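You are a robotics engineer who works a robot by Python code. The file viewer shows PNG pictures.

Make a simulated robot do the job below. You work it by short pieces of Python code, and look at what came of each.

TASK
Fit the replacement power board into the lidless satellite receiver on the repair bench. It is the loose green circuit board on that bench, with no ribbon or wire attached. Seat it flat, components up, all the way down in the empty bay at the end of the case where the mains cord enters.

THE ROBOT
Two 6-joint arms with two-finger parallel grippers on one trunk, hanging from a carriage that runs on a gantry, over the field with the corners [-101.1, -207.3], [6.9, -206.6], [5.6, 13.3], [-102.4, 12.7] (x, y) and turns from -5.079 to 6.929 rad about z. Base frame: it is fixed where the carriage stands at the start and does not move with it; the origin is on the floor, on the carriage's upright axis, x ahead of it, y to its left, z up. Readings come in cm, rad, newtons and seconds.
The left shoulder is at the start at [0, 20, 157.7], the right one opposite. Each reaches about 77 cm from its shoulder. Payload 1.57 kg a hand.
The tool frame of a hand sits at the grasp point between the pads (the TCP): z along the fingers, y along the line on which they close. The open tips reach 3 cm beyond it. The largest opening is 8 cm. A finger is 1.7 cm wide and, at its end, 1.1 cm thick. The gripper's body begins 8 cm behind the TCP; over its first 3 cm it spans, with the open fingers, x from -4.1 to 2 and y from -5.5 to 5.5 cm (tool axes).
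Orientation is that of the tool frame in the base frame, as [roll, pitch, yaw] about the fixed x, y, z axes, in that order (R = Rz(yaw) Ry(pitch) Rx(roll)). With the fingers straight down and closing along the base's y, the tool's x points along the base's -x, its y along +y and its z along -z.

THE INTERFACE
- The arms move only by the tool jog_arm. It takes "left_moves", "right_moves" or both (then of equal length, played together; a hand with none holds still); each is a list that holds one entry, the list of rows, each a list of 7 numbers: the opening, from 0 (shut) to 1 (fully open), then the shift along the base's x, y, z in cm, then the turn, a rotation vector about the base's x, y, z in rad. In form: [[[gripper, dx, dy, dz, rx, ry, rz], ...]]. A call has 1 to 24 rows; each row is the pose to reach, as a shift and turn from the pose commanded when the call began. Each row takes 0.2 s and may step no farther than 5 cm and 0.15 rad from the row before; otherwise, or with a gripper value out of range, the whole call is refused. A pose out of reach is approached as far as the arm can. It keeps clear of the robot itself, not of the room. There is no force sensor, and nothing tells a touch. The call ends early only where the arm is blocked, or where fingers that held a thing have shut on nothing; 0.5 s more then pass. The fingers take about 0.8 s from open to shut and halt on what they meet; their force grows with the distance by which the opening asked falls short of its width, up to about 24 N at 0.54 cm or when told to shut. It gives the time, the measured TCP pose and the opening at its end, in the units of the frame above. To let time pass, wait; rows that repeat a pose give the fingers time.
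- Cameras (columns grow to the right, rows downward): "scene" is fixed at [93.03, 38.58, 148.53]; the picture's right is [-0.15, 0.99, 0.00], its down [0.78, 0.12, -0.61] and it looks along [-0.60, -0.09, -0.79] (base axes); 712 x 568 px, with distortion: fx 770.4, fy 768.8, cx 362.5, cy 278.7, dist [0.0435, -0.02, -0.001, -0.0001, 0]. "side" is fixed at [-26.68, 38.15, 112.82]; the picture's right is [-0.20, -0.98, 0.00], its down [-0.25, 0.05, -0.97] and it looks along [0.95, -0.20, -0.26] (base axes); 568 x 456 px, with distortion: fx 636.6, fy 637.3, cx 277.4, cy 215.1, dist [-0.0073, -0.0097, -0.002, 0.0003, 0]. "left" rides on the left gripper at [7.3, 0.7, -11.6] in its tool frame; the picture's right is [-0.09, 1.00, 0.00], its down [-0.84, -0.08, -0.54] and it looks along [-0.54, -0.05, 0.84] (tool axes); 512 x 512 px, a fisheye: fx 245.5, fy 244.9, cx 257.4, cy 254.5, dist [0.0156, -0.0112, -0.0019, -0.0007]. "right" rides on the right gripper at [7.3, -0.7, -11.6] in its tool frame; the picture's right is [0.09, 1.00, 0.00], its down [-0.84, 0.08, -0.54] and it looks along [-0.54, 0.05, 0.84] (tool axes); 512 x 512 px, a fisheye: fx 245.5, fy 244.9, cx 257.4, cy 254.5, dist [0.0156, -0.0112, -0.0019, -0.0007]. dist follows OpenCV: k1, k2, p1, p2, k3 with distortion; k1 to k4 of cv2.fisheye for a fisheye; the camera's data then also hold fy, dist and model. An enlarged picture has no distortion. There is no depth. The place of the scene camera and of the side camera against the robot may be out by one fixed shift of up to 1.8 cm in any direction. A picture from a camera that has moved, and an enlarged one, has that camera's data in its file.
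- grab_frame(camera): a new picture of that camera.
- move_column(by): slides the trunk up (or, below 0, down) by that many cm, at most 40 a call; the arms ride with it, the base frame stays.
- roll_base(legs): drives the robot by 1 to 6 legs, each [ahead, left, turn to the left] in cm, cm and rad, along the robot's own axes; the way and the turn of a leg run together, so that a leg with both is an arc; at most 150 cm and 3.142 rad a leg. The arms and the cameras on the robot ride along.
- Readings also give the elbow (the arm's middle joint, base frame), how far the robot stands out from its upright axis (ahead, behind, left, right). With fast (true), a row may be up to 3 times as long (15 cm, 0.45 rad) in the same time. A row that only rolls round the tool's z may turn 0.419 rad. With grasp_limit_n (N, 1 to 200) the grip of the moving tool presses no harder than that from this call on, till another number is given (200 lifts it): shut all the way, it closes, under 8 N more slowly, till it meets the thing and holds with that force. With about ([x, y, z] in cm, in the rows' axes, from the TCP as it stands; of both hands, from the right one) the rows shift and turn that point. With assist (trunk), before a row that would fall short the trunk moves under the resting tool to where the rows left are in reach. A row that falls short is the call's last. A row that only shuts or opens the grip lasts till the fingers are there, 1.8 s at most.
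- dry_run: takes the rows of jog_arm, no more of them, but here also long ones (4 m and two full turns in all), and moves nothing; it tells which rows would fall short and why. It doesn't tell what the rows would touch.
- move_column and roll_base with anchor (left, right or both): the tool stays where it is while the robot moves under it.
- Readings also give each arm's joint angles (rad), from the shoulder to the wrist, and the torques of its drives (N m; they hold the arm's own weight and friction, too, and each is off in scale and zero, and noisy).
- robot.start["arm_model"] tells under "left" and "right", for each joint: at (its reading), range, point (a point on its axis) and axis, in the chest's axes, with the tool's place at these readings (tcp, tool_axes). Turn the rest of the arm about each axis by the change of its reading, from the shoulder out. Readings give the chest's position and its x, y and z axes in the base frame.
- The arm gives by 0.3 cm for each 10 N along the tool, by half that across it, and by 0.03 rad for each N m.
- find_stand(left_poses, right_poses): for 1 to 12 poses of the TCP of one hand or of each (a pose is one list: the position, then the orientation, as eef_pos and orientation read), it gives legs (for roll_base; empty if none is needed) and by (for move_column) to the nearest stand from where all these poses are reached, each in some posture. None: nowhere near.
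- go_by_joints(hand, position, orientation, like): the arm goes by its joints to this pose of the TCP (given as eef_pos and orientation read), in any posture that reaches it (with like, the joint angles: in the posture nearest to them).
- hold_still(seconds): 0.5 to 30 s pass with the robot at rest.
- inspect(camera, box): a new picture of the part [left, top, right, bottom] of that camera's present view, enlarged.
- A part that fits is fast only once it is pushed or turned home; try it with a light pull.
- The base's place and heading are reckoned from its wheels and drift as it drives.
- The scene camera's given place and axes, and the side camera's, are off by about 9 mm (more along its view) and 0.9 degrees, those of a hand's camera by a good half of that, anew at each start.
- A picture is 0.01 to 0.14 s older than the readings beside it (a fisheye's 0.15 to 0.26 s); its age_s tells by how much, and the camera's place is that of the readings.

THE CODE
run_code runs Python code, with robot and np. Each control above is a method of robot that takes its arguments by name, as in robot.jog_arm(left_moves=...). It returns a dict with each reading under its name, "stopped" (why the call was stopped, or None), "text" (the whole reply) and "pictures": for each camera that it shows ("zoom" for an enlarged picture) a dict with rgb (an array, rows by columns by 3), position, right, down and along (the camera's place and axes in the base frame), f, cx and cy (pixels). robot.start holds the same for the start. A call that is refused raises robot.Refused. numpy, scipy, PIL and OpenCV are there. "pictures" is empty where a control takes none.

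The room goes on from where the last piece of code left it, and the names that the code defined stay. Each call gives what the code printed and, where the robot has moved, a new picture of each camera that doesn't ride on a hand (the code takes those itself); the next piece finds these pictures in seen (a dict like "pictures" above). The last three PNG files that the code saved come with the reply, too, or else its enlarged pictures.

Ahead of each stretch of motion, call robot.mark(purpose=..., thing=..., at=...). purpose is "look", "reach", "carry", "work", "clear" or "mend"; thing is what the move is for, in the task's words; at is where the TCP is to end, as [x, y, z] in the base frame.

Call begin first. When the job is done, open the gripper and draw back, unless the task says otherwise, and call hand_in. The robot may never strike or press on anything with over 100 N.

Request:
begin()

```text
The code runs in /workdir/runs/start0.
time: 0.0
left_eef_pos: [33.72, 43.49, 99.97]
left_orientation: [-3.141, -0.001, 3.141]
left_grip_width: 8.0
left_joint angles: [0.609, 0.789, 0.0, 0.169, 0.0, -0.96, -0.609]
left_joint torques: [0.26, 10.63, 0.2, 1.75, 0.11, -0.27, -0.13]
left_elbow: [19.73, 33.54, 138.81]
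right_eef_pos: [27.41, 2.69, 94.65]
right_orientation: [3.14, 0.001, -3.141]
right_grip_width: 7.98
right_joint angles: [-0.691, 0.529, 0.0, 0.431, 0.0, -0.96, 0.693]
right_joint torques: [-0.16, 9.37, 0.26, 2.63, 0.05, -0.02, -0.01]
right_elbow: [14.14, -8.13, 133.21]
trunk travel left (down, up): [-57.7, 5.9]
robot x, y, heading: [0.05, 0.06, -0.001]
stands out: [38.8, 9.4, 49.0, 28.8]
chest position: [-0.04, -0.04, 157.75]
chest axes: [[1.0, 0.0, 0.0], [0.0, 1.0, 0.0], [0.0, 0.0, 1.0]]
at 0 s; pictures: scene, side
```

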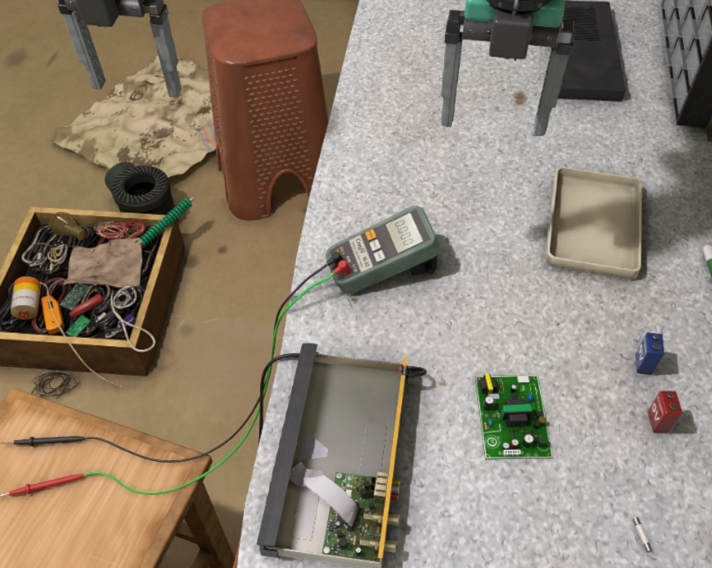

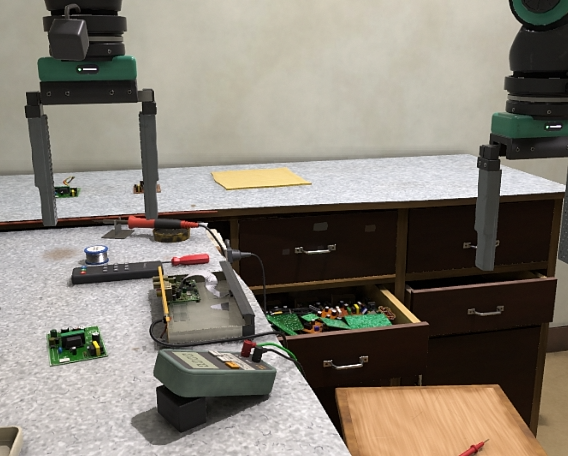

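```python
from PIL import Image
import cv2
def save(p,name):
    Image.fromarray(np.asarray(p['rgb']).astype(np.uint8)).save(name)
r=robot.inspect(camera='scene',box=[455,355,575,475]); zb=r['pictures']['zoom']; save(zb,'a.png')
print({k:(v if k!='rgb' else v.shape) for k,v in zb.items()})
r=robot.inspect(camera='scene',box=[240,330,450,568]); zc=r['pictures']['zoom']; save(zc,'b.png')
r=robot.inspect(camera='side',box=[35,305,120,385]); zs=r['pictures']['zoom']; save(zs,'c.png')
print(robot.start.keys())
print(robot.start['arm_model'])
```

```text
{'position': array([ 93.03,  38.58, 148.53]), 'right': array([-0.154 ,  0.9881,  0.    ]), 'down': array([ 0.7817,  0.1218, -0.6116]), 'along': array([-0.6044, -0.0942, -0.7911]), 'f': 3667.4, 'cx': -367.8, 'cy': -363.2, 'age_s': 0.084, 'rgb': (571, 712, 3)}
dict_keys(['stopped', 'text', 'time', 'left_eef_pos', 'left_orientation', 'left_grip_width', 'left_joint angles', 'left_joint torques', 'left_elbow', 'right_eef_pos', 'right_orientation', 'right_grip_width', 'right_joint angles', 'right_joint torques', 'right_elbow', 'trunk travel left (down, up)', 'robot x, y, heading', 'stands out', 'chest position', 'chest axes', 'pictures', 'arm_model'])
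{'left': {'at': [0.60895, 0.78854, 0.0, 0.16965, 0.00017, -0.95993, -0.60895], 'range': [[-1.8675, 1.8675], [-1.15192, 2.16421], [0.0, 0.0], [0.03491, 2.56563], [-2.86234, 2.86234], [-0.95993, 2.00713], [-3.00197, 3.00197]], 'point': [[0.0, 19.96, 9.52], [0.0, 19.96, 0.0], [5.29, 23.64, -6.4], [19.56, 33.59, -18.98], [23.03, 36.02, -26.04], [33.76, 43.5, -35.23], [33.75, 43.49, -42.23]], 'axis': [[0.0, 0.0, 1.0], [0.5719, -0.8203, 0.0], [0.0, 0.0, 0.0], [0.5719, -0.8203, 0.0], [-0.6712, -0.468, 0.5749], [0.572, -0.8203, 0.0001], [0.0013, 0.001, 1.0]], 'slides': [False, False, False, False, False, False, False], 'tcp': [33.73, 43.47, -57.73], 'tool_axes': [[-1.0, -0.0001, 0.0013], [-0.0001, 1.0, -0.001], [-0.0013, -0.001, -1.0]]}, 'right': {'at': [-0.69202, 0.52831, 0.0, 0.43197, -0.00052, -0.95993, 0.6922], 'range': [[-1.8675, 1.8675], [-1.15192, 2.16421], [0.0, 0.0], [0.03491, 2.56563], [-2.86234, 2.86234], [-0.95993, 2.00713], [-3.00197, 3.00197]], 'point': [[0.0, -19.96, 9.52], [0.0, -19.96, 0.0], [3.53, -17.03, -7.85], [13.98, -8.37, -24.47], [17.25, -5.66, -31.52], [27.34, 2.7, -40.69], [27.34, 2.69, -47.69]], 'axis': [[0.0, 0.0, -1.0], [0.638, -0.77, 0.0], [0.0, 0.0, 0.0], [0.638, -0.77, 0.0], [0.6309, 0.5228, -0.5733], [0.6383, -0.7698, 0.0005], [0.0006, -0.0002, -1.0]], 'slides': [False, False, False, False, False, False, False], 'tcp': [27.35, 2.69, -63.19], 'tool_axes': [[-1.0, 0.0, -0.0006], [0.0, 1.0, -0.0002], [0.0006, -0.0002, -1.0]]}}
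at 0 s; pictures: a.png, b.png, c.png
```

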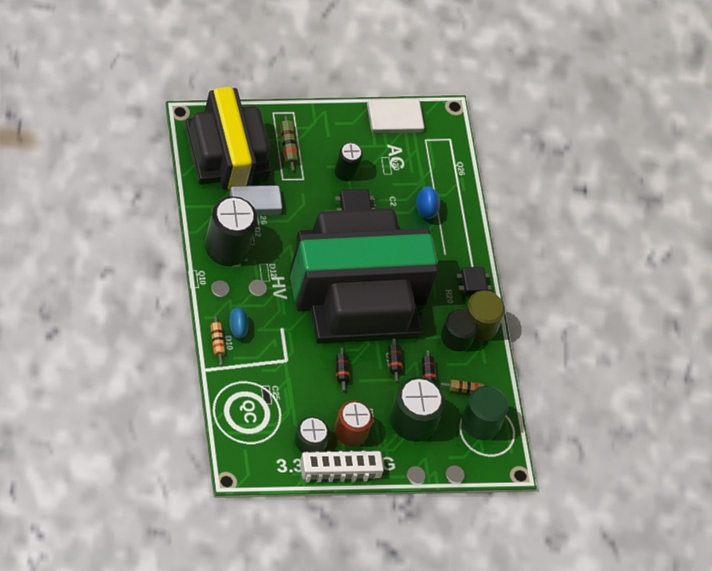

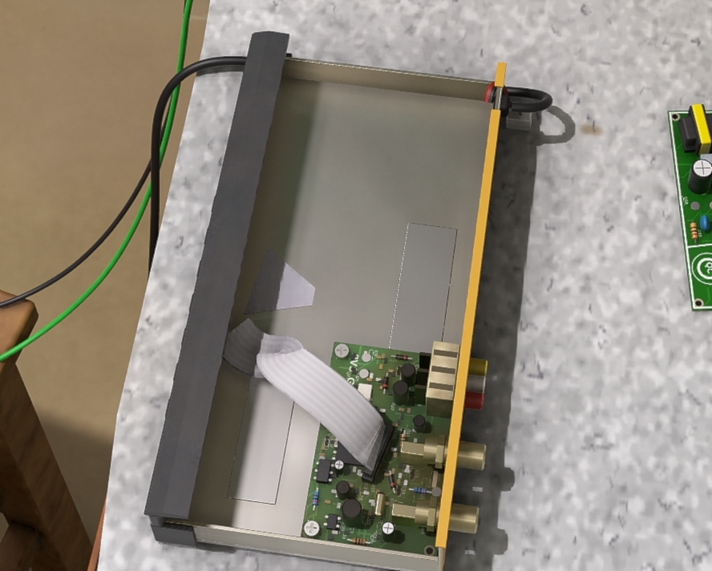

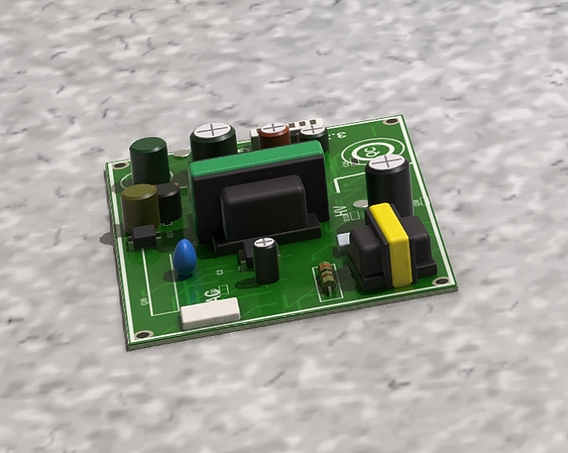

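```python
r=robot.inspect(camera='side',box=[135,250,275,360]); zcs=r['pictures']['zoom']; save(zcs,'a.png')
r=robot.grab_frame(camera='left'); L0=r['pictures']['left']; save(L0,'b.png')
print({k:(v if k!='rgb' else v.shape) for k,v in L0.items()})
r=robot.inspect(camera='scene',box=[280,335,440,485]); zc2=r['pictures']['zoom']; save(zc2,'c.png')
for z in (zc,zs,zcs,zc2): print({k:(v if k!='rgb' else v.shape) for k,v in z.items()})
```

```text
{'position': array([ 26.47,  44.09, 111.38]), 'right': array([ 0.0919,  0.9958, -0.001 ]), 'down': array([ 0.8378, -0.0768,  0.5406]), 'along': array([ 0.5382, -0.0505, -0.8413]), 'f': 245.5, 'cx': 257.4, 'cy': 254.5, 'fy': 244.9, 'dist': array([ 0.0156, -0.0112, -0.0019, -0.0007]), 'model': 'fisheye', 'age_s': 0.26, 'rgb': (512, 512, 3)}
{'position': array([ 93.03,  38.58, 148.53]), 'right': array([-0.154 ,  0.9881,  0.    ]), 'down': array([ 0.7817,  0.1218, -0.6116]), 'along': array([-0.6044, -0.0942, -0.7911]), 'f': 1853.9, 'cx': 397.9, 'cy': -123.7, 'age_s': 0.084, 'rgb': (571, 712, 3)}
{'position': array([-26.68,  38.15, 112.82]), 'right': array([-0.2025, -0.9793,  0.    ]), 'down': array([-0.2549,  0.0527, -0.9655]), 'along': array([ 0.9455, -0.1955, -0.2603]), 'f': 3582.2, 'cx': 1411.9, 'cy': -506.8, 'age_s': 0.083, 'rgb': (453, 568, 3)}
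{'position': array([-26.68,  38.15, 112.82]), 'right': array([-0.2025, -0.9793,  0.    ]), 'down': array([-0.2549,  0.0527, -0.9655]), 'along': array([ 0.9455, -0.1955, -0.2603]), 'f': 2576.9, 'cx': 577.6, 'cy': -137.8, 'age_s': 0.083, 'rgb': (453, 568, 3)}
{'position': array([ 93.03,  38.58, 148.53]), 'right': array([-0.154 ,  0.9881,  0.    ]), 'down': array([ 0.7817,  0.1218, -0.6116]), 'along': array([-0.6044, -0.0942, -0.7911]), 'f': 2933.9, 'cx': 365.4, 'cy': -214.7, 'age_s': 0.084, 'rgb': (571, 712, 3)}
at 0 s; pictures: a.png, b.png, c.png
```

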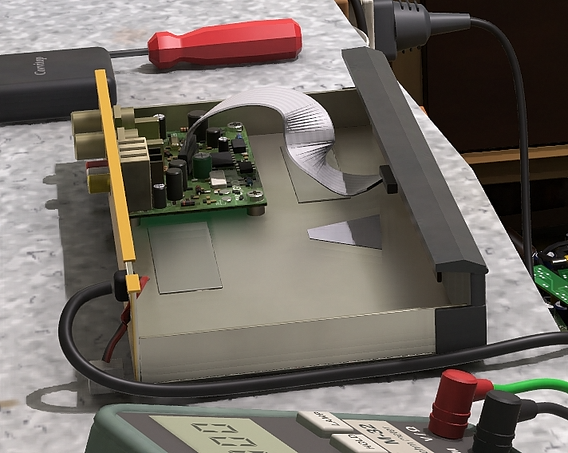

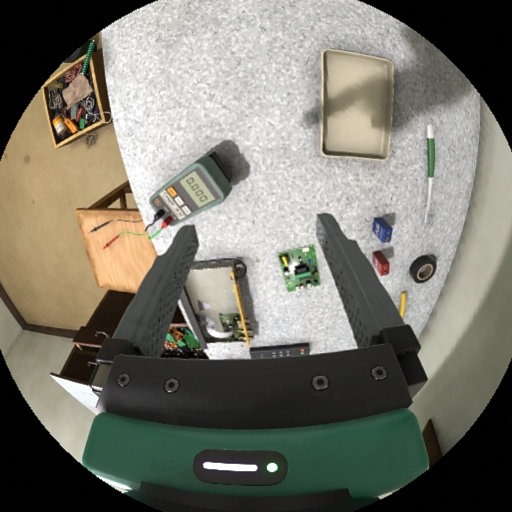

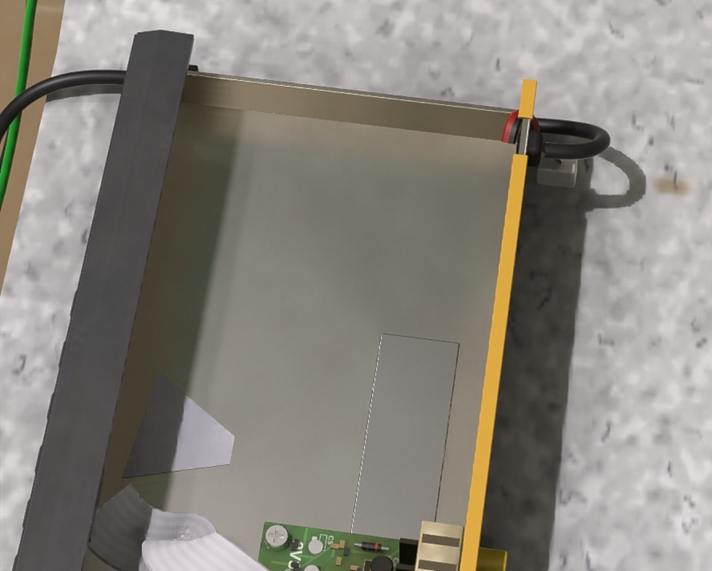

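```python
def ray(p,u,v):
    if p.get('model')=='fisheye':
        K=np.array([[p['f'],0,p['cx']],[0,p['fy'],p['cy']],[0,0,1]])
        x,y=cv2.fisheye.undistortPoints(np.array([[[u,v]]],float),K,np.array(p['dist'],float))[0,0]
    elif 'dist' in p:
        K=np.array([[p['f'],0,p['cx']],[0,p['fy'],p['cy']],[0,0,1]])
        x,y=cv2.undistortPoints(np.array([[[u,v]]],float),K,np.array(p['dist'],float))[0,0]
    else:
        x=(u-p['cx'])/p['f']; y=(v-p['cy'])/p['f']
    d=p['along']+x*p['right']+y*p['down']
    return np.array(p['position'],float),d/np.linalg.norm(d)
def tri(*rs):
    A=np.zeros((3,3));b=np.zeros(3)
    for o,d in rs:
        M=np.eye(3)-np.outer(d,d);A+=M;b+=M@o
    X=np.linalg.solve(A,b)
    return X,[round(float(np.linalg.norm(np.cross(X-o,d))),2) for o,d in rs]
def onz(p,u,v,z):
    o,d=ray(p,u,v);return o+d*(z-o[2])/d[2]
def proj(p,X):
    q=np.asarray(X,float)-p['position'];c=np.array([q@p['right'],q@p['down'],q@p['along']])
    if p.get('model')=='fisheye':
        K=np.array([[p['f'],0,p['cx']],[0,p['fy'],p['cy']],[0,0,1]])
        return cv2.fisheye.projectPoints(c.reshape(1,1,3),np.zeros(3),np.zeros(3),K,np.array(p['dist'],float))[0][0,0]
    if 'dist' in p:
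        K=np.array([[p['f'],0,p['cx']],[0,p['fy'],p['cy']],[0,0,1]])
        return cv2.projectPoints(c.reshape(1,1,3),np.zeros(3),np.zeros(3),K,np.array(p['dist'],float))[0][0,0]
    return np.array([p['cx']+p['f']*c[0]/c[2],p['cy']+p['f']*c[1]/c[2]])
np.set_printoptions(precision=2,suppress=True)
hs=[(180,112),(455,106),(520,476),(227,481)]
hd=[(442,281),(143,335),(119,166),(391,121)]
for a,b in zip(hs,hd): print(tri(ray(zb,*a),ray(zs,*b)))
r=robot.inspect(camera='left',box=[265,232,335,302]); zl=r['pictures']['zoom']; save(zl,'a.png')
print({k:(v if k!='rgb' else v.shape) for k,v in zl.items()})
r=robot.inspect(camera='left',box=[170,250,270,350]); zlc=r['pictures']['zoom']; save(zlc,'b.png')
r=robot.grab_frame(camera='right'); R0=r['pictures']['right']; save(R0,'c.png')
```

```text
(array([48.64, 44.52, 75.11]), [0.11, 0.11])
(array([47.47, 50.75, 75.07]), [0.08, 0.08])
(array([56.44, 52.38, 74.98]), [0.14, 0.14])
(array([57.58, 46.16, 75.05]), [0.16, 0.16])
{'position': array([ 26.47,  44.09, 111.38]), 'right': array([ 0.09,  1.  , -0.  ]), 'down': array([ 0.84, -0.08,  0.54]), 'along': array([ 0.54, -0.05, -0.84]), 'f': 1707.2, 'cx': -52.7, 'cy': 163.8, 'age_s': 0.26, 'rgb': (512, 512, 3)}
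at 0 s; pictures: a.png, b.png, c.png
```

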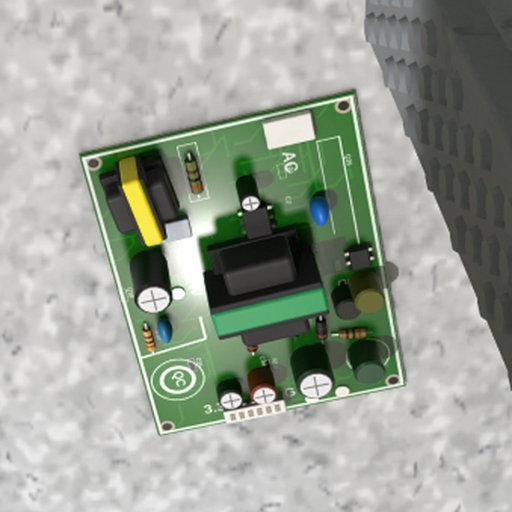

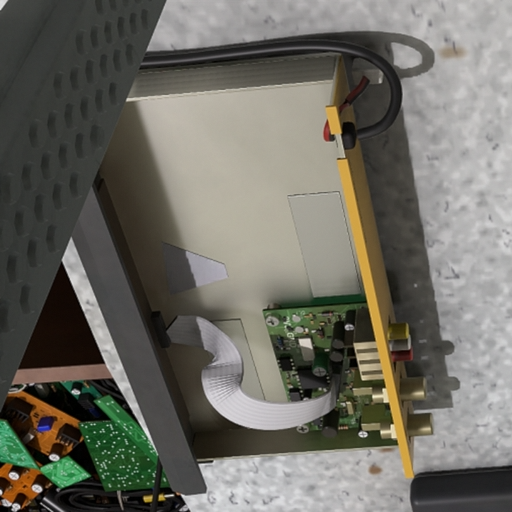

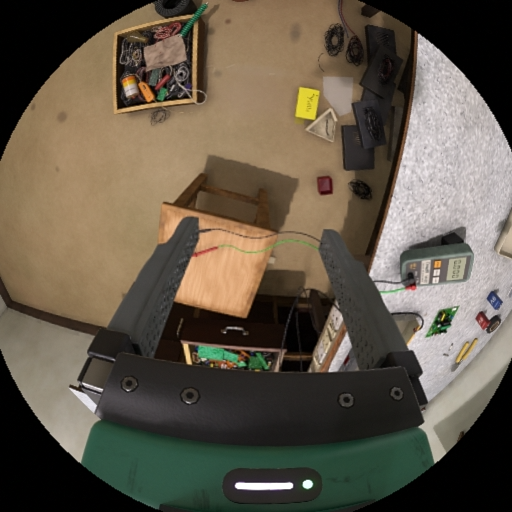

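```python
hl=[(93,162),(344,105),(393,380),(167,427)]
for a,b,c in zip(hs,hd,hl):
    print(tri(ray(zb,*a),ray(zl,*c)),tri(ray(zs,*b),ray(zl,*c)),onz(zl,*c,75.05))
r=robot.inspect(camera='right',box=[415,295,470,350]); zr=r['pictures']['zoom']; save(zr,'a.png')
r=robot.inspect(camera='scene',box=[430,20,590,150]); zf=r['pictures']['zoom']; save(zf,'b.png')
r=robot.inspect(camera='side',box=[15,90,185,235]); zfs=r['pictures']['zoom']; save(zfs,'c.png')
```

```text
(array([49.26, 44.94, 76.12]), [0.6, 0.6]) (array([50.67, 45.22, 74.08]), [0.41, 0.41]) [49.99 45.58 75.05]
(array([48.12, 51.03, 76.22]), [0.55, 0.55]) (array([49.46, 51.6 , 74.12]), [0.43, 0.43]) [48.88 51.84 75.05]
(array([56.92, 52.62, 76.07]), [0.58, 0.58]) (array([58.75, 53.33, 74.01]), [0.41, 0.41]) [57.87 53.48 75.05]
(array([58.06, 46.53, 76.06]), [0.63, 0.63]) (array([60.05, 46.95, 73.94]), [0.4, 0.4]) [59.02 47.24 75.05]
at 0 s; pictures: a.png, b.png, c.png
```

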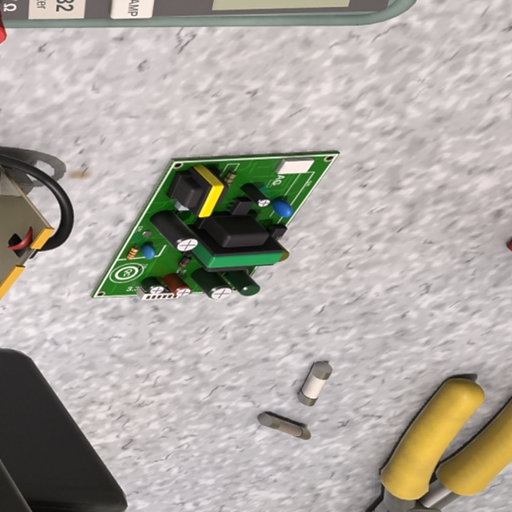

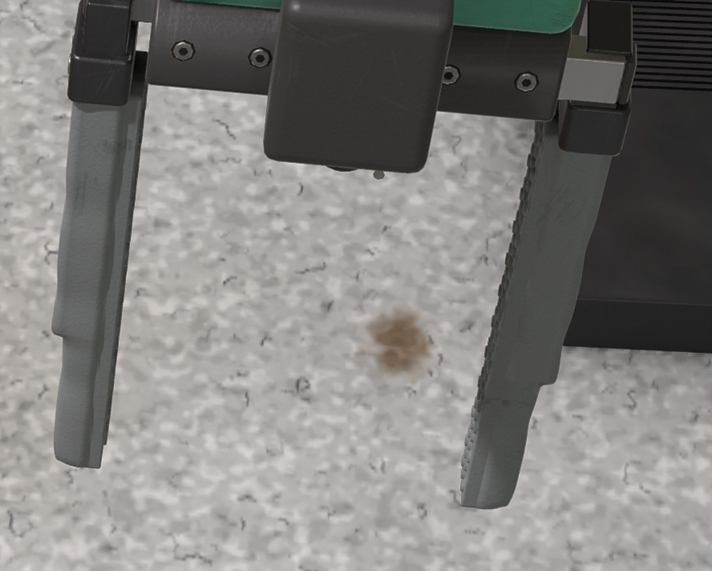

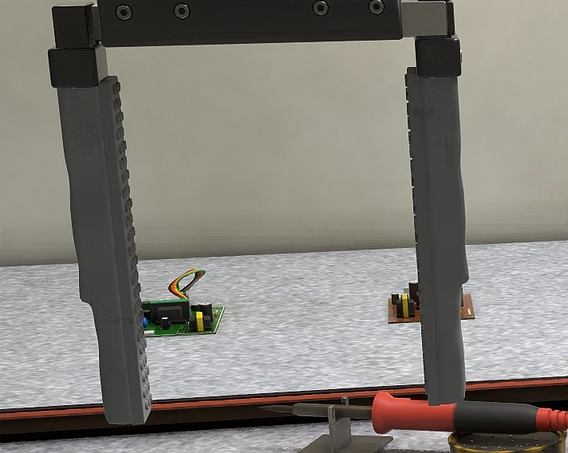

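```python
T=np.array(robot.start['left_eef_pos'])
for sy in (-1,1):
    for dx in (-.85,.85):
        for w in (4,5.1):
            X=T+[dx,sy*w,-3]
            print(sy,dx,w,proj(zf,X),proj(zfs,X))
hr=[(177,162),(331,156),None,(101,294)]
for a,c in zip(hr,hl):
    if a: print(tri(ray(zr,*a),ray(zl,*c)))
r=robot.inspect(camera='scene',box=[55,0,195,110]); zf2=r['pictures']['zoom']; save(zf2,'b.png')
r=robot.inspect(camera='side',box=[440,140,568,280]); zfs2=r['pictures']['zoom']; save(zfs2,'c.png')
T2=np.array(robot.start['right_eef_pos'])
for sy in (-1,1):
    for dx in (-.85,.85):
        for w in (4,5.1):
            X=T2+[dx,sy*w,-3]
            print(sy,dx,w,proj(zf2,X),proj(zfs2,X))
```

```text
-1 -0.85 4 [156.57 458.33] [396.89 396.63]
-1 -0.85 5.1 [108.1  453.34] [433.94 394.7 ]
-1 0.85 4 [150.92 508.56] [397.3  382.51]
-1 0.85 5.1 [101.81 503.43] [433.4  380.68]
1 -0.85 4 [512.99 495.02] [119.2  411.11]
1 -0.85 5.1 [562.55 500.13] [ 79.85 413.16]
1 0.85 4 [512.16 546.25] [127.04 396.24]
1 0.85 5.1 [562.39 551.49] [ 88.77 398.18]
(array([49.92, 45.45, 76.02]), [0.48, 0.48])
(array([48.72, 51.53, 76.24]), [0.5, 0.5])
(array([58.87, 47.05, 76.09]), [0.6, 0.6])
-1 -0.85 4 [267.42 446.26] [484.16 397.09]
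-1 -0.85 5.1 [220.64 441.45] [515.86 394.69]
-1 0.85 4 [240.47 494.6 ] [451.05 379.59]
-1 0.85 5.1 [193.18 489.68] [482.08 377.31]
1 -0.85 4 [610.91 481.6 ] [246.97 414.98]
1 -0.85 5.1 [658.6 486.5] [213.42 417.51]
1 0.85 4 [587.78 530.77] [219.05 396.6 ]
1 0.85 5.1 [636.  535.8] [186.25 399.01]
at 0 s; pictures: b.png, c.png
```

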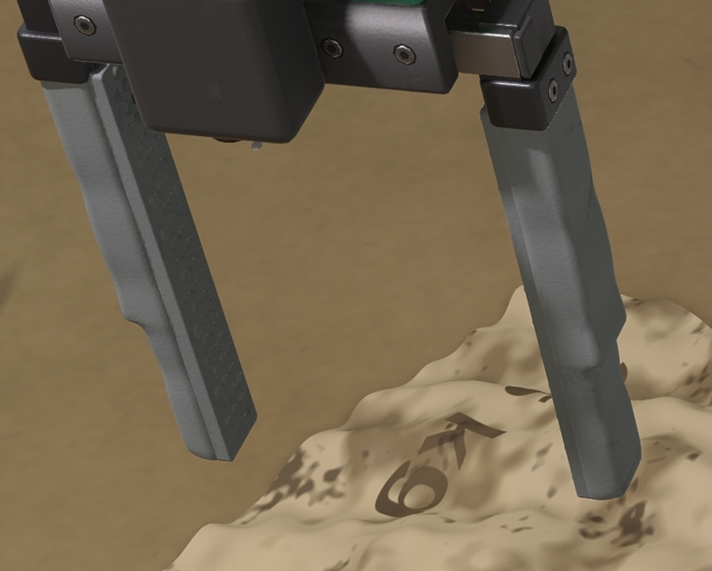

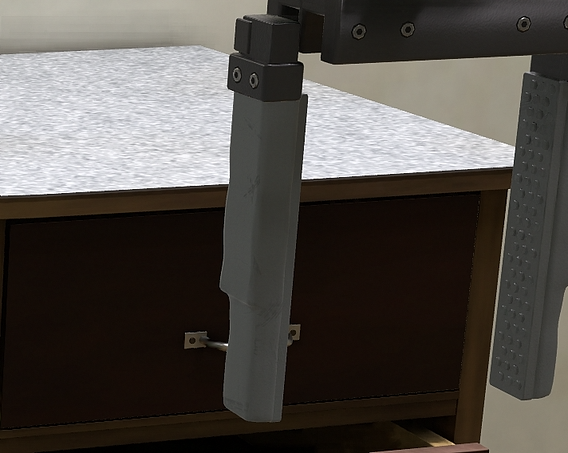

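```python
r=robot.inspect(camera='left',box=[150,190,230,270]); zlf1=r['pictures']['zoom']; save(zlf1,'a.png')
r=robot.inspect(camera='left',box=[295,185,375,265]); zlf2=r['pictures']['zoom']; save(zlf2,'b.png')
for sy,z in ((-1,zlf1),(1,zlf2)):
    for dx in (-.85,.85):
        for w in (4,5.1):
            X=T+[dx,sy*w,-3]
            print(sy,dx,w,proj(z,X))
r=robot.inspect(camera='side',box=[145,270,260,362]); zcs2=r['pictures']['zoom']; save(zcs2,'c.png')
```

```text
-1 -0.85 4 [316.44 226.23]
-1 -0.85 5.1 [221.09 234.32]
-1 0.85 4 [348.77 355.39]
-1 0.85 5.1 [258.52 362.61]
1 -0.85 4 [141.24 201.9 ]
1 -0.85 5.1 [239.11 193.6 ]
1 0.85 4 [134.54 333.28]
1 0.85 5.1 [226.88 325.89]
at 0 s; pictures: a.png, b.png, c.png
```

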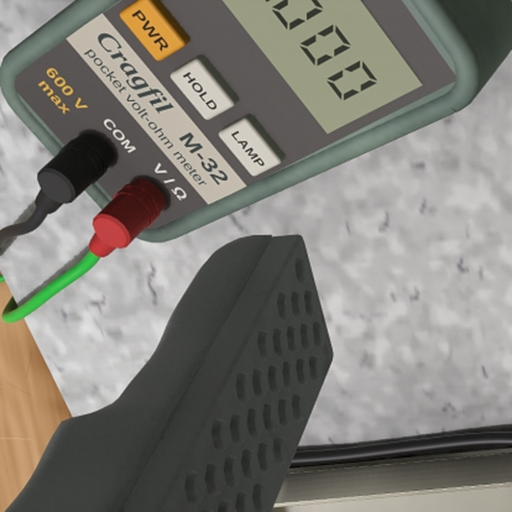

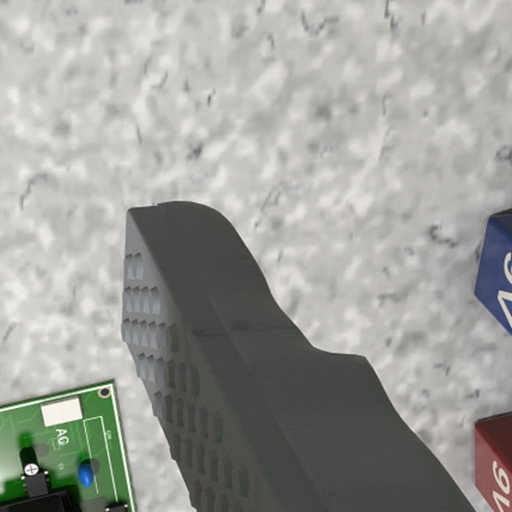

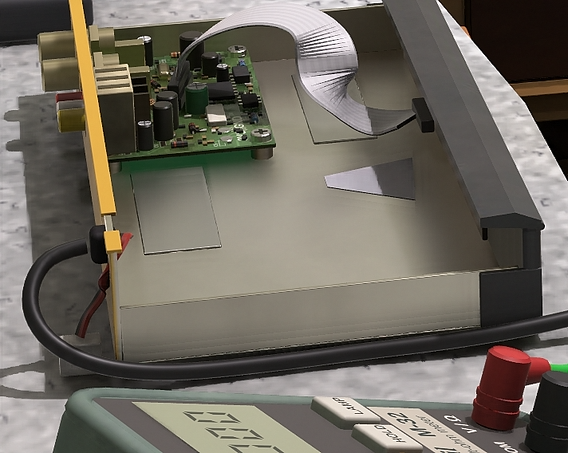

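```python
from scipy.optimize import least_squares
from scipy.spatial.transform import Rotation as Rot
cams=['scene','side','left','right']
for z in (zb,zc,zc2,zf,zf2): z['cam']='scene'
for z in (zs,zcs,zcs2,zfs,zfs2): z['cam']='side'
for z in (zl,zlc,zlf1,zlf2,L0): z['cam']='left'
for z in (zr,R0): z['cam']='right'
corr={c:np.zeros(6) for c in cams}
def fix(p,cr=None):
    c=(cr or corr)[p['cam']]
    M=np.stack([p['right'],p['down'],p['along']],1)
    M2=M@Rot.from_rotvec(c[3:]).as_matrix()
    q=dict(p);q['position']=p['position']+M@c[:3];q['right'],q['down'],q['along']=M2.T
    return q
known=[(zf,(100,467),T+[.85,-4,-3]),(zf,(462,506),T+[.85,4,-3]),
(zf2,(232,461),T2+[.85,-4,-3]),(zf2,(256,417),T2+[-.85,-4,-3]),(zf2,(579,497),T2+[.85,4,-3]),
(zfs,(144,424),T+[-.85,4,-3]),(zfs,(151,408),T+[.85,4,-3]),(zfs,(429,405),T+[-.85,-4,-3]),
(zfs2,(281,421),T2+[-.85,4,-3]),(zfs2,(523,400),T2+[-.85,-4,-3]),(zfs2,(490,383),T2+[.85,-4,-3]),
(zlf1,(302,235),T+[-.85,-4,-3]),(zlf1,(333,356),T+[.85,-4,-3]),(zlf2,(128,209),T+[-.85,4,-3]),(zlf2,(122,335),T+[.85,4,-3])]
tracks={}
for i in range(4):
    tracks['h%d'%i]=[(zb,hs[i]),(zs,hd[i]),(zl,hl[i])]+([(zr,hr[i])] if hr[i] else [])
tracks['plateA']=[(zc2,(382,334)),(zcs2,(221,247)),(zlc,(288,195))]
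tracks['plateB']=[(zc2,(459,343)),(zcs2,(145,254)),(zlc,(340,192))]
tracks['trapA']=[(zc2,(235,437)),(zcs2,(327,186)),(zlc,(225,264))]
tracks['trapB']=[(zc2,(231,463)),(zcs2,(324,176)),(zlc,(228,279))]
tracks['trapC']=[(zc2,(157,373)),(zcs2,(416,200)),(zlc,(163,241))]
tracks['trapD']=[(zc2,(123,477)),(zcs2,(412,158)),(zlc,(171,293))]
tracks['screw']=[(zc2,(276,536)),(zcs2,(261,132)),(zlc,(273,321))]
tracks['wallcor']=[(zc2,(520,112)),(zcs2,(121,307)),(zlc,(332,83))]
def BA(verbose=True,skip=()):
    names=[n for n in tracks if n not in skip]
    X0=[tri(*[ray(fix(p),*uv) for p,uv in tracks[n]])[0] for n in names]
    def res(x):
        cr={c:x[6*i:6*i+6] for i,c in enumerate(cams)}
        out=[]
        for c in cams:
            s=(1.0,0.012) if c in('scene','side') else (0.3,0.006)
            out+=list(cr[c][:3]/s[0])+list(cr[c][3:]/s[1])
        for p,uv,X in known:
            q=fix(p,cr);d=np.linalg.norm(X-q['position'])
            out+=list((proj(q,X)-uv)/(np.hypot(1.5,0.06*p['f']/d)))
        for j,n in enumerate(names):
            X=x[24+3*j:27+3*j]
            for p,uv in tracks[n]: out+=list((proj(fix(p,cr),X)-uv)/p.get('sig',1.5))
        return np.array(out)
    s=least_squares(res,np.concatenate([corr[c] for c in cams]+X0),loss='soft_l1',f_scale=2)
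    cov=np.linalg.inv(s.jac.T@s.jac)
    for i,c in enumerate(cams): corr[c]=s.x[6*i:6*i+6]; print(c,corr[c][:3],np.degrees(corr[c][3:]))
    P={}
    for j,n in enumerate(names):
        P[n]=s.x[24+3*j:27+3*j]
        if verbose: print(n,P[n],'sd',np.sqrt(np.diag(cov)[24+3*j:27+3*j]),[round(float(np.linalg.norm(proj(fix(p),P[n])-uv)),1) for p,uv in tracks[n]])
    print('known',[round(float(np.linalg.norm(proj(fix(p),X)-uv)),1) for p,uv,X in known])
    return P
P=BA(skip=('wallcor',))
```

```text
scene [ 1.51  1.24 -1.46] [ 0.05 -0.48  0.02]
side [-1.16 -0.08  0.56] [0.14 0.19 0.34]
left [ 0.32 -0.09 -0.14] [-0.19 -0.56 -0.01]
right [ 0.02 -0.29  0.23] [ 0.61 -0.29 -0.35]
h0 [50.03 45.49 75.09] sd [0.11 0.06 0.1 ] [0.4, 1.0, 0.5, 1.1]
h1 [48.9  51.75 75.1 ] sd [0.12 0.06 0.09] [0.4, 0.6, 0.1, 0.6]
h2 [57.93 53.37 75.06] sd [0.13 0.08 0.12] [0.3, 1.0, 1.0]
h3 [59.06 47.13 75.1 ] sd [0.12 0.07 0.12] [0.1, 1.0, 0.9, 1.0]
plateA [57.44 34.33 75.49] sd [0.11 0.07 0.13] [0.2, 0.3, 0.3]
plateB [57.41 36.48 75.52] sd [0.11 0.07 0.13] [0.3, 0.5, 1.2]
trapA [61.11 30.89 75.51] sd [0.11 0.08 0.14] [0.2, 0.2, 0.6]
trapB [61.89 30.91 75.54] sd [0.11 0.08 0.15] [0.6, 0.9, 1.4]
trapC [59.57 28.44 75.47] sd [0.11 0.08 0.14] [0.7, 0.5, 1.9]
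trapD [62.7  28.13 75.49] sd [0.11 0.08 0.15] [0.2, 0.7, 0.9]
screw [64.02 32.57 76.23] sd [0.12 0.08 0.15] [0.4, 0.1, 0.7]
known [5.2, 2.9, 1.2, 3.7, 7.3, 1.2, 0.8, 4.6, 4.7, 0.3, 1.5, 5.1, 6.8, 4.3, 3.5]
at 0 s; pictures: none, as the robot has not moved
```

```python
def crop(p,box,name,s=4,pts=None):
    im=Image.fromarray(np.asarray(p['rgb']).astype(np.uint8)).crop(box)
    im=im.resize((im.width*s,im.height*s),Image.BICUBIC)
    a=np.array(im); a=(255*(a/255.)**0.7).astype(np.uint8)
    for u in range((box[0]//20+1)*20,box[2],20):
        x=int((u-box[0]+.5)*s);cv2.line(a,(x,0),(x,8),(255,0,0),1);cv2.putText(a,str(u),(x-12,20),0,.4,(255,0,0),1)
    for v in range((box[1]//20+1)*20,box[3],20):
        y=int((v-box[1]+.5)*s);cv2.line(a,(0,y),(8,y),(255,0,0),1);cv2.putText(a,str(v),(10,y+4),0,.4,(255,0,0),1)
    if pts is not None:
        for u,v in pts: cv2.circle(a,(int((u-box[0]+.5)*s),int((v-box[1]+.5)*s)),3,(255,0,255),1)
    Image.fromarray(a).save(name)
gb=[(302,240),(434,234),(437,262),(305,268)]
gs=[(325,152),(196,170),(193,157),(321,141)]
gl=[(212,318),(325,289),(328,311),(216,339)]
crop(zb,(270,170,520,370),'a.png',4,gb);crop(zs,(110,110,360,280),'b.png',4,gs);crop(zl,(170,200,400,370),'c.png',4,gl)
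for a,b,c in zip(gb,gs,gl): print(tri(ray(fix(zb),*a),ray(fix(zs),*b),ray(fix(zl),*c)))
```

```text
(array([53.91, 48.22, 76.79]), [0.04, 0.05, 0.04])
(array([53.3 , 51.05, 76.83]), [0.06, 0.09, 0.05])
(array([53.99, 51.16, 76.85]), [0.04, 0.06, 0.04])
(array([54.59, 48.33, 76.78]), [0.03, 0.05, 0.05])
at 0 s; pictures: a.png, b.png, c.png
```

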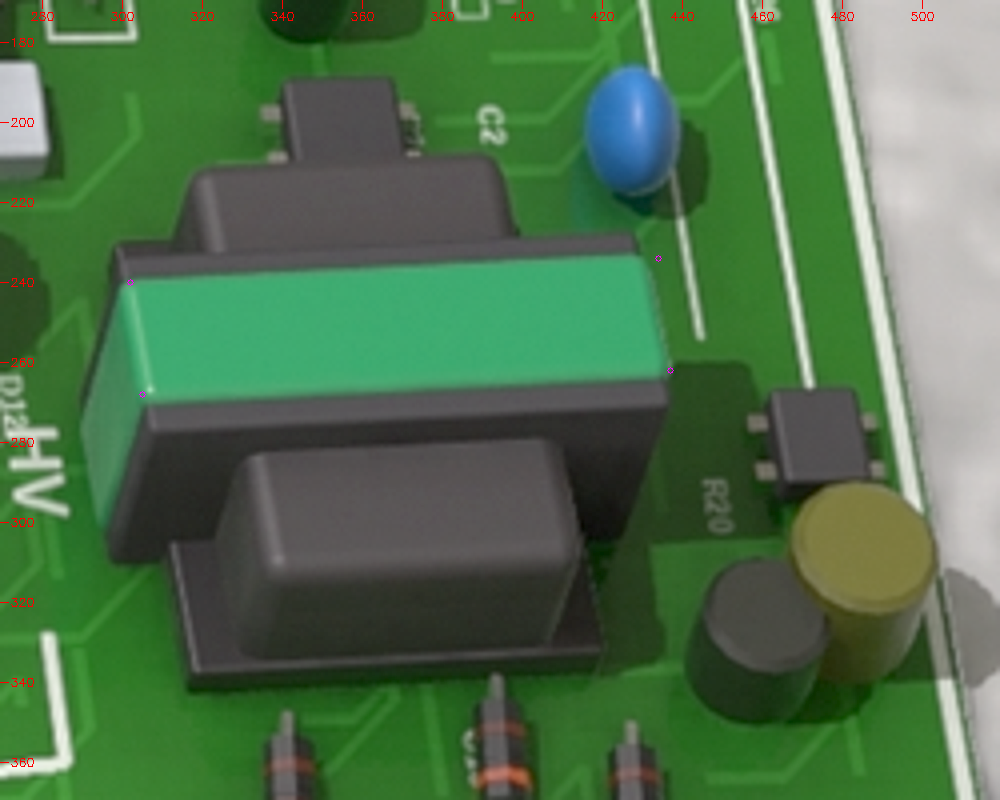

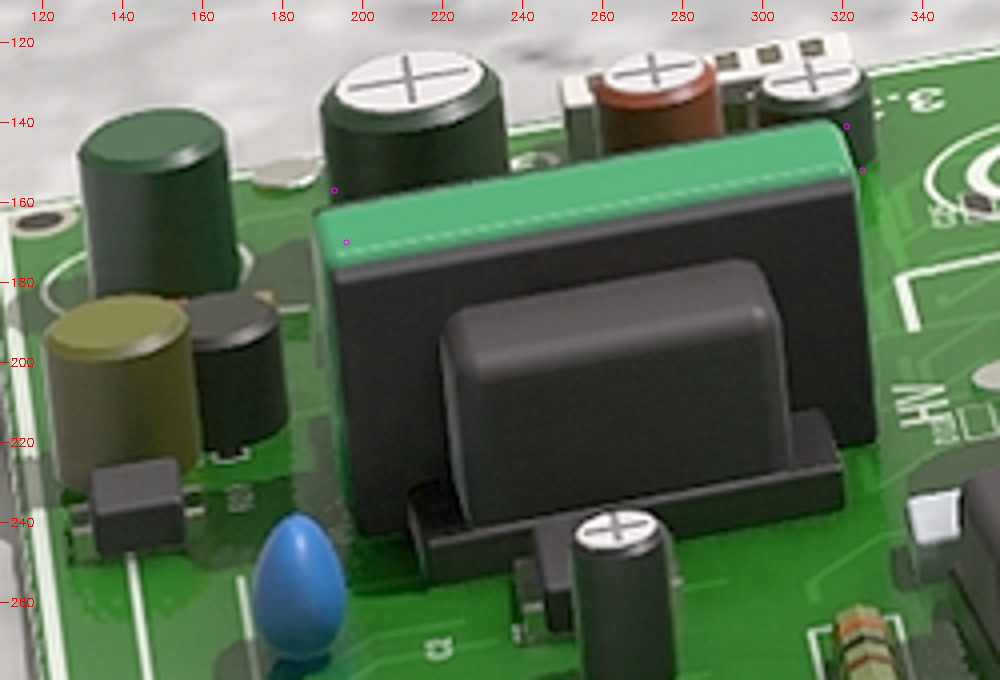

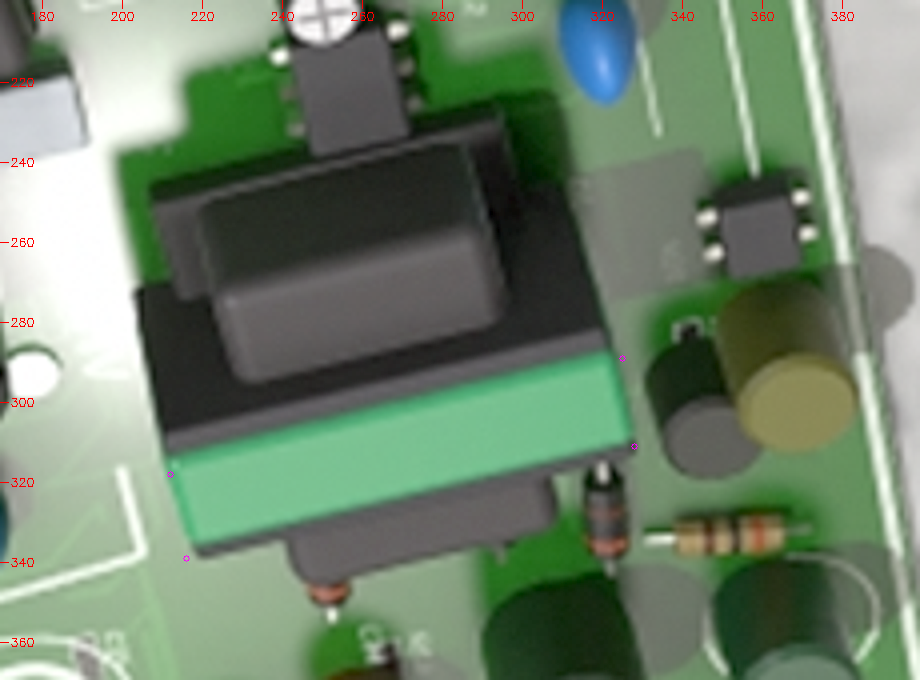

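```python
gb=[(301,239.5),(429,233),(436.5,263),(307,269.5)]
gs=[(322,153),(193,174),(188,162),(317,139)]
gl=[(211,314),(322,287),(327,309),(217,335)]
for i in range(4): tracks['g%d'%i]=[(zb,gb[i]),(zs,gs[i]),(zl,gl[i])]
def T3(*obs): return tri(*[ray(fix(p),*uv) for p,uv in obs])
H=np.array([P['h%d'%i] for i in range(4)]);Cb=H.mean(0)
ex=(H[2]+H[3]-H[0]-H[1]);ex[2]=0;ex/=np.linalg.norm(ex);ey=np.cross([0,0,1],ex)
Rb=np.stack([ex,ey,[0,0,1]],1);print('board',Cb,np.arctan2(ex[1],ex[0]))
def B(X): return Rb.T@(X-Cb)
for i in range(4): X,e=T3(*tracks['g%d'%i]);print('g',X,B(X),e)
for n,o in dict(bigcap=[(236,213),(386,161),(153,299)],olive=[(485,306),(139,191),(369,300)],blk=[(461,323),(166,189),(348,309)],
 smallcap=[(351,151),(264,242),(250,203)],gcap=[(421,396),(212,130),(315,386)],red=[(356,414),(273,127),(264,396)],
 c0=[(166,101),(457,290),(80,153)],c1=[(465,96),(127,346),(355,91)],c2=[(537,488),(106,162),(405,384)],c3=[(215,494),(404,115),(160,435)]).items():
    X,e=T3((zb,o[0]),(zs,o[1]),(zl,o[2]));print(n,X,B(X),e)
# ortho views
def ortho(p,z,x0,x1,y0,y1,s=40):
    q=fix(p);xs=np.arange(x0,x1,1/s);ys=np.arange(y0,y1,1/s)
    Y,X=np.meshgrid(ys,xs);D=np.stack([X,Y,np.full_like(X,z)],-1)-q['position']
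    u=q['cx']+q['f']*(D@q['right'])/(D@q['along']);v=q['cy']+q['f']*(D@q['down'])/(D@q['along'])
    a=cv2.remap(np.asarray(p['rgb']).astype(np.uint8),u.astype('f'),v.astype('f'),cv2.INTER_CUBIC)
    for x in range(int(x0)+1,int(x1),2): cv2.line(a,(0,int((x-x0)*s)),(10,int((x-x0)*s)),(255,0,0));cv2.putText(a,str(x),(12,int((x-x0)*s)+4),0,.4,(255,0,0))
    for y in range(int(y0)+1,int(y1),2): cv2.line(a,(int((y-y0)*s),0),(int((y-y0)*s),10),(255,0,0));cv2.putText(a,str(y),(int((y-y0)*s)-8,22),0,.4,(255,0,0))
    return a
Image.fromarray(ortho(zc,75.45,48,70,21,42)).save('a.png')
Image.fromarray(ortho(zlc,75.45,48,70,21,42)).save('b.png')
Image.fromarray(ortho(zcs,75.45,48,70,21,42)).save('c.png')
```

```text
board [53.98 49.44 75.09] 0.1784169188774871
g [53.85 48.23 76.75] [-0.34 -1.16  1.66] [0.01, 0.02, 0.02]
g [53.25 51.02 76.77] [-0.44  1.69  1.68] [0.01, 0.03, 0.02]
g [53.97 51.19 76.76] [0.3  1.73 1.67] [0.01, 0.03, 0.04]
g [54.57 48.39 76.77] [ 0.39 -1.13  1.68] [0.02, 0.03, 0.04]
bigcap [53.34 46.78 76.63] [-1.1  -2.5   1.54] [0.01, 0.02, 0.03]
olive [54.41 52.41 75.95] [0.95 2.85 0.86] [0.01, 0.02, 0.02]
blk [54.81 51.91 75.76] [1.26 2.28 0.67] [0.02, 0.02, 0.02]
smallcap [51.   49.32 76.01] [-2.95  0.42  0.92] [0.0, 0.01, 0.01]
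gcap [56.96 51.03 76.21] [3.21 1.04 1.12] [0.01, 0.03, 0.03]
red [57.45 49.71 75.92] [ 3.46 -0.35  0.83] [0.0, 0.02, 0.02]
c0 [49.75 45.17 75.02] [-4.92 -3.45 -0.07] [0.01, 0.01, 0.02]
c1 [48.55 52.02 75.05] [-4.89  3.5  -0.04] [0.02, 0.02, 0.0]
c2 [58.14 53.72 75.07] [ 4.86  3.47 -0.02] [0.02, 0.02, 0.04]
c3 [59.38 46.88 75.08] [ 4.86 -3.47 -0.01] [0.01, 0.03, 0.02]
at 0 s; pictures: a.png, b.png, c.png
```

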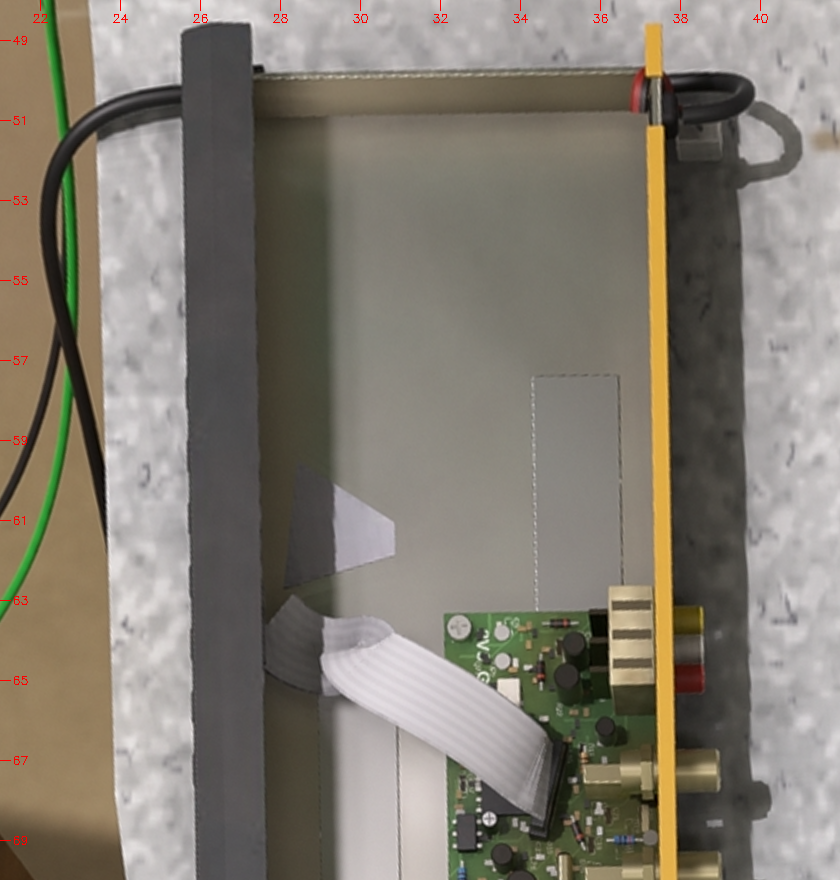

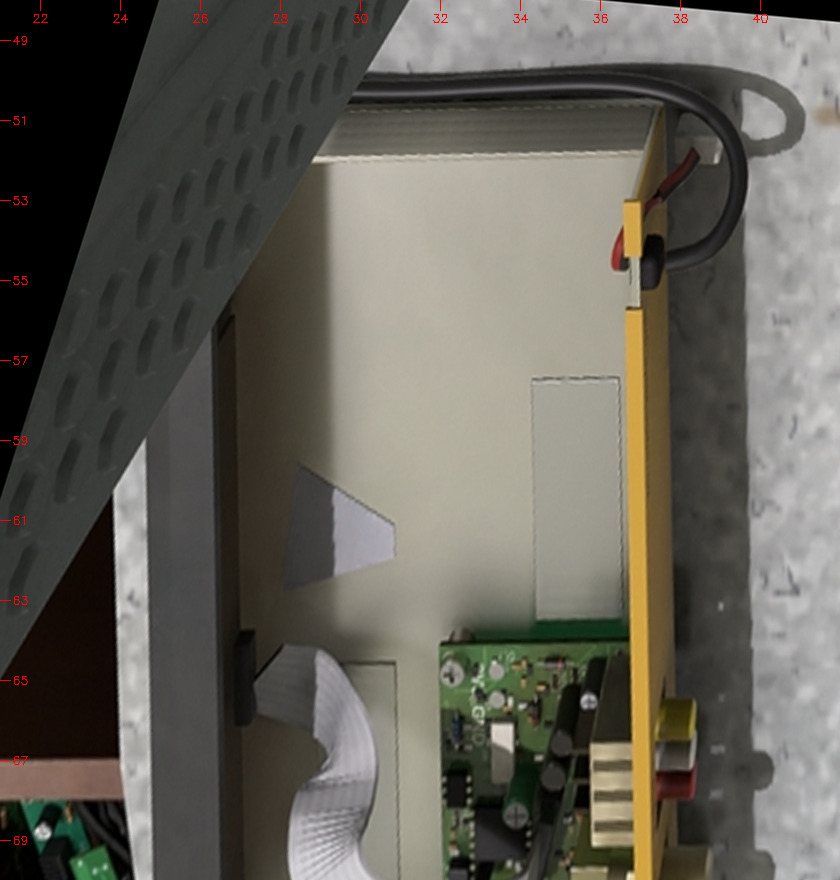

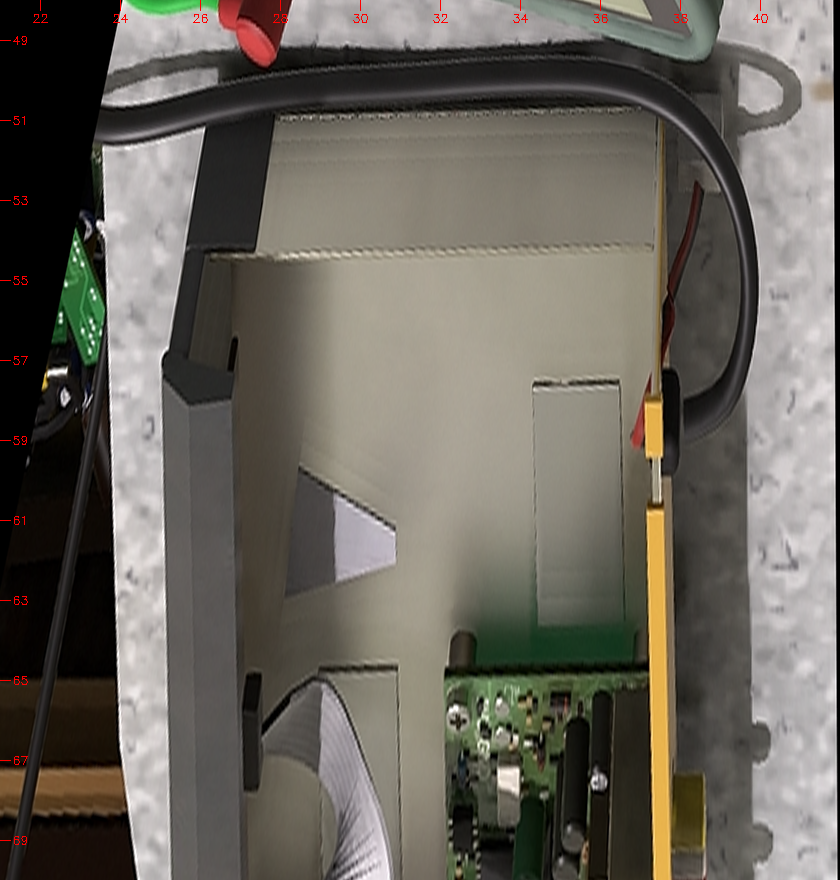

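```python
P=BA(verbose=False,skip=('wallcor',))
yawb=np.arctan2(ex[1],ex[0])
G=Cb+Rb@np.array([0.5,0.29,1.0+3]);print(G)
poses=[[*G,np.pi,0,np.pi+yawb],[G[0],G[1],G[2]+9,np.pi,0,np.pi+yawb],[57.7,32.85,79.6,np.pi,0,np.pi+.02],[57.7,32.85,88,np.pi,0,np.pi+.02]]
poses=[[float(v) for v in p] for p in poses]
r=robot.find_stand(left_poses=poses);print(r['text'])
S0=dict(robot.start['pictures']['scene']);S0['cam']='scene';D0=dict(robot.start['pictures']['side']);D0['cam']='side'
print({k:v for k,v in S0.items() if k!='rgb'})
for uv in [(358,0),(300,250),(240,560)]: print('edge',onz(fix(S0),*uv,74.9))
print('stool corner',T3((S0,(211,458)),(R0,(278,231))))
print('stool corner2',T3((D0,(336,388)),(R0,(247,315))))
print('meter plug',T3((S0,(340,266)),(D0,(248,342)),(L0,(167,226))))
print('meter top',T3((S0,(420,208)),(L0,(208,154))))
```

```text
scene [ 1.49  1.2  -1.47] [ 0.03 -0.47  0.03]
side [-1.18 -0.09  0.57] [0.13 0.21 0.33]
left [ 0.32 -0.08 -0.17] [-0.18 -0.54  0.05]
right [ 0.02 -0.29  0.23] [ 0.61 -0.29 -0.34]
known [5.4, 2.7, 1.2, 3.7, 7.2, 1.3, 0.7, 4.6, 4.8, 0.3, 1.5, 5.3, 7.3, 5.1, 3.8]
[54.42 49.81 79.09]
legs: None
by: None
{'position': array([ 93.03,  38.58, 148.53]), 'right': array([-0.15,  0.99,  0.  ]), 'down': array([ 0.78,  0.12, -0.61]), 'along': array([-0.6 , -0.09, -0.79]), 'f': 770.4, 'cx': 362.5, 'cy': 278.7, 'fy': 768.8, 'dist': array([ 0.04, -0.02, -0.  , -0.  ,  0.  ]), 'model': 'radial', 'age_s': 0.084, 'cam': 'scene'}
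edge [-20.18  20.63  74.9 ]
edge [34.81 22.29 74.9 ]
edge [73.12 24.66 74.9 ]
stool corner (array([50.51, 10.21, 43.83]), [0.08, 0.08])
stool corner2 (array([83.04,  4.13, 46.18]), [0.43, 0.43])
meter plug (array([40.44, 28.77, 79.69]), [0.26, 0.04, 0.28])
meter top (array([30.64, 37.03, 80.36]), [0.42, 0.42])
at 0 s; pictures: scene, side
```

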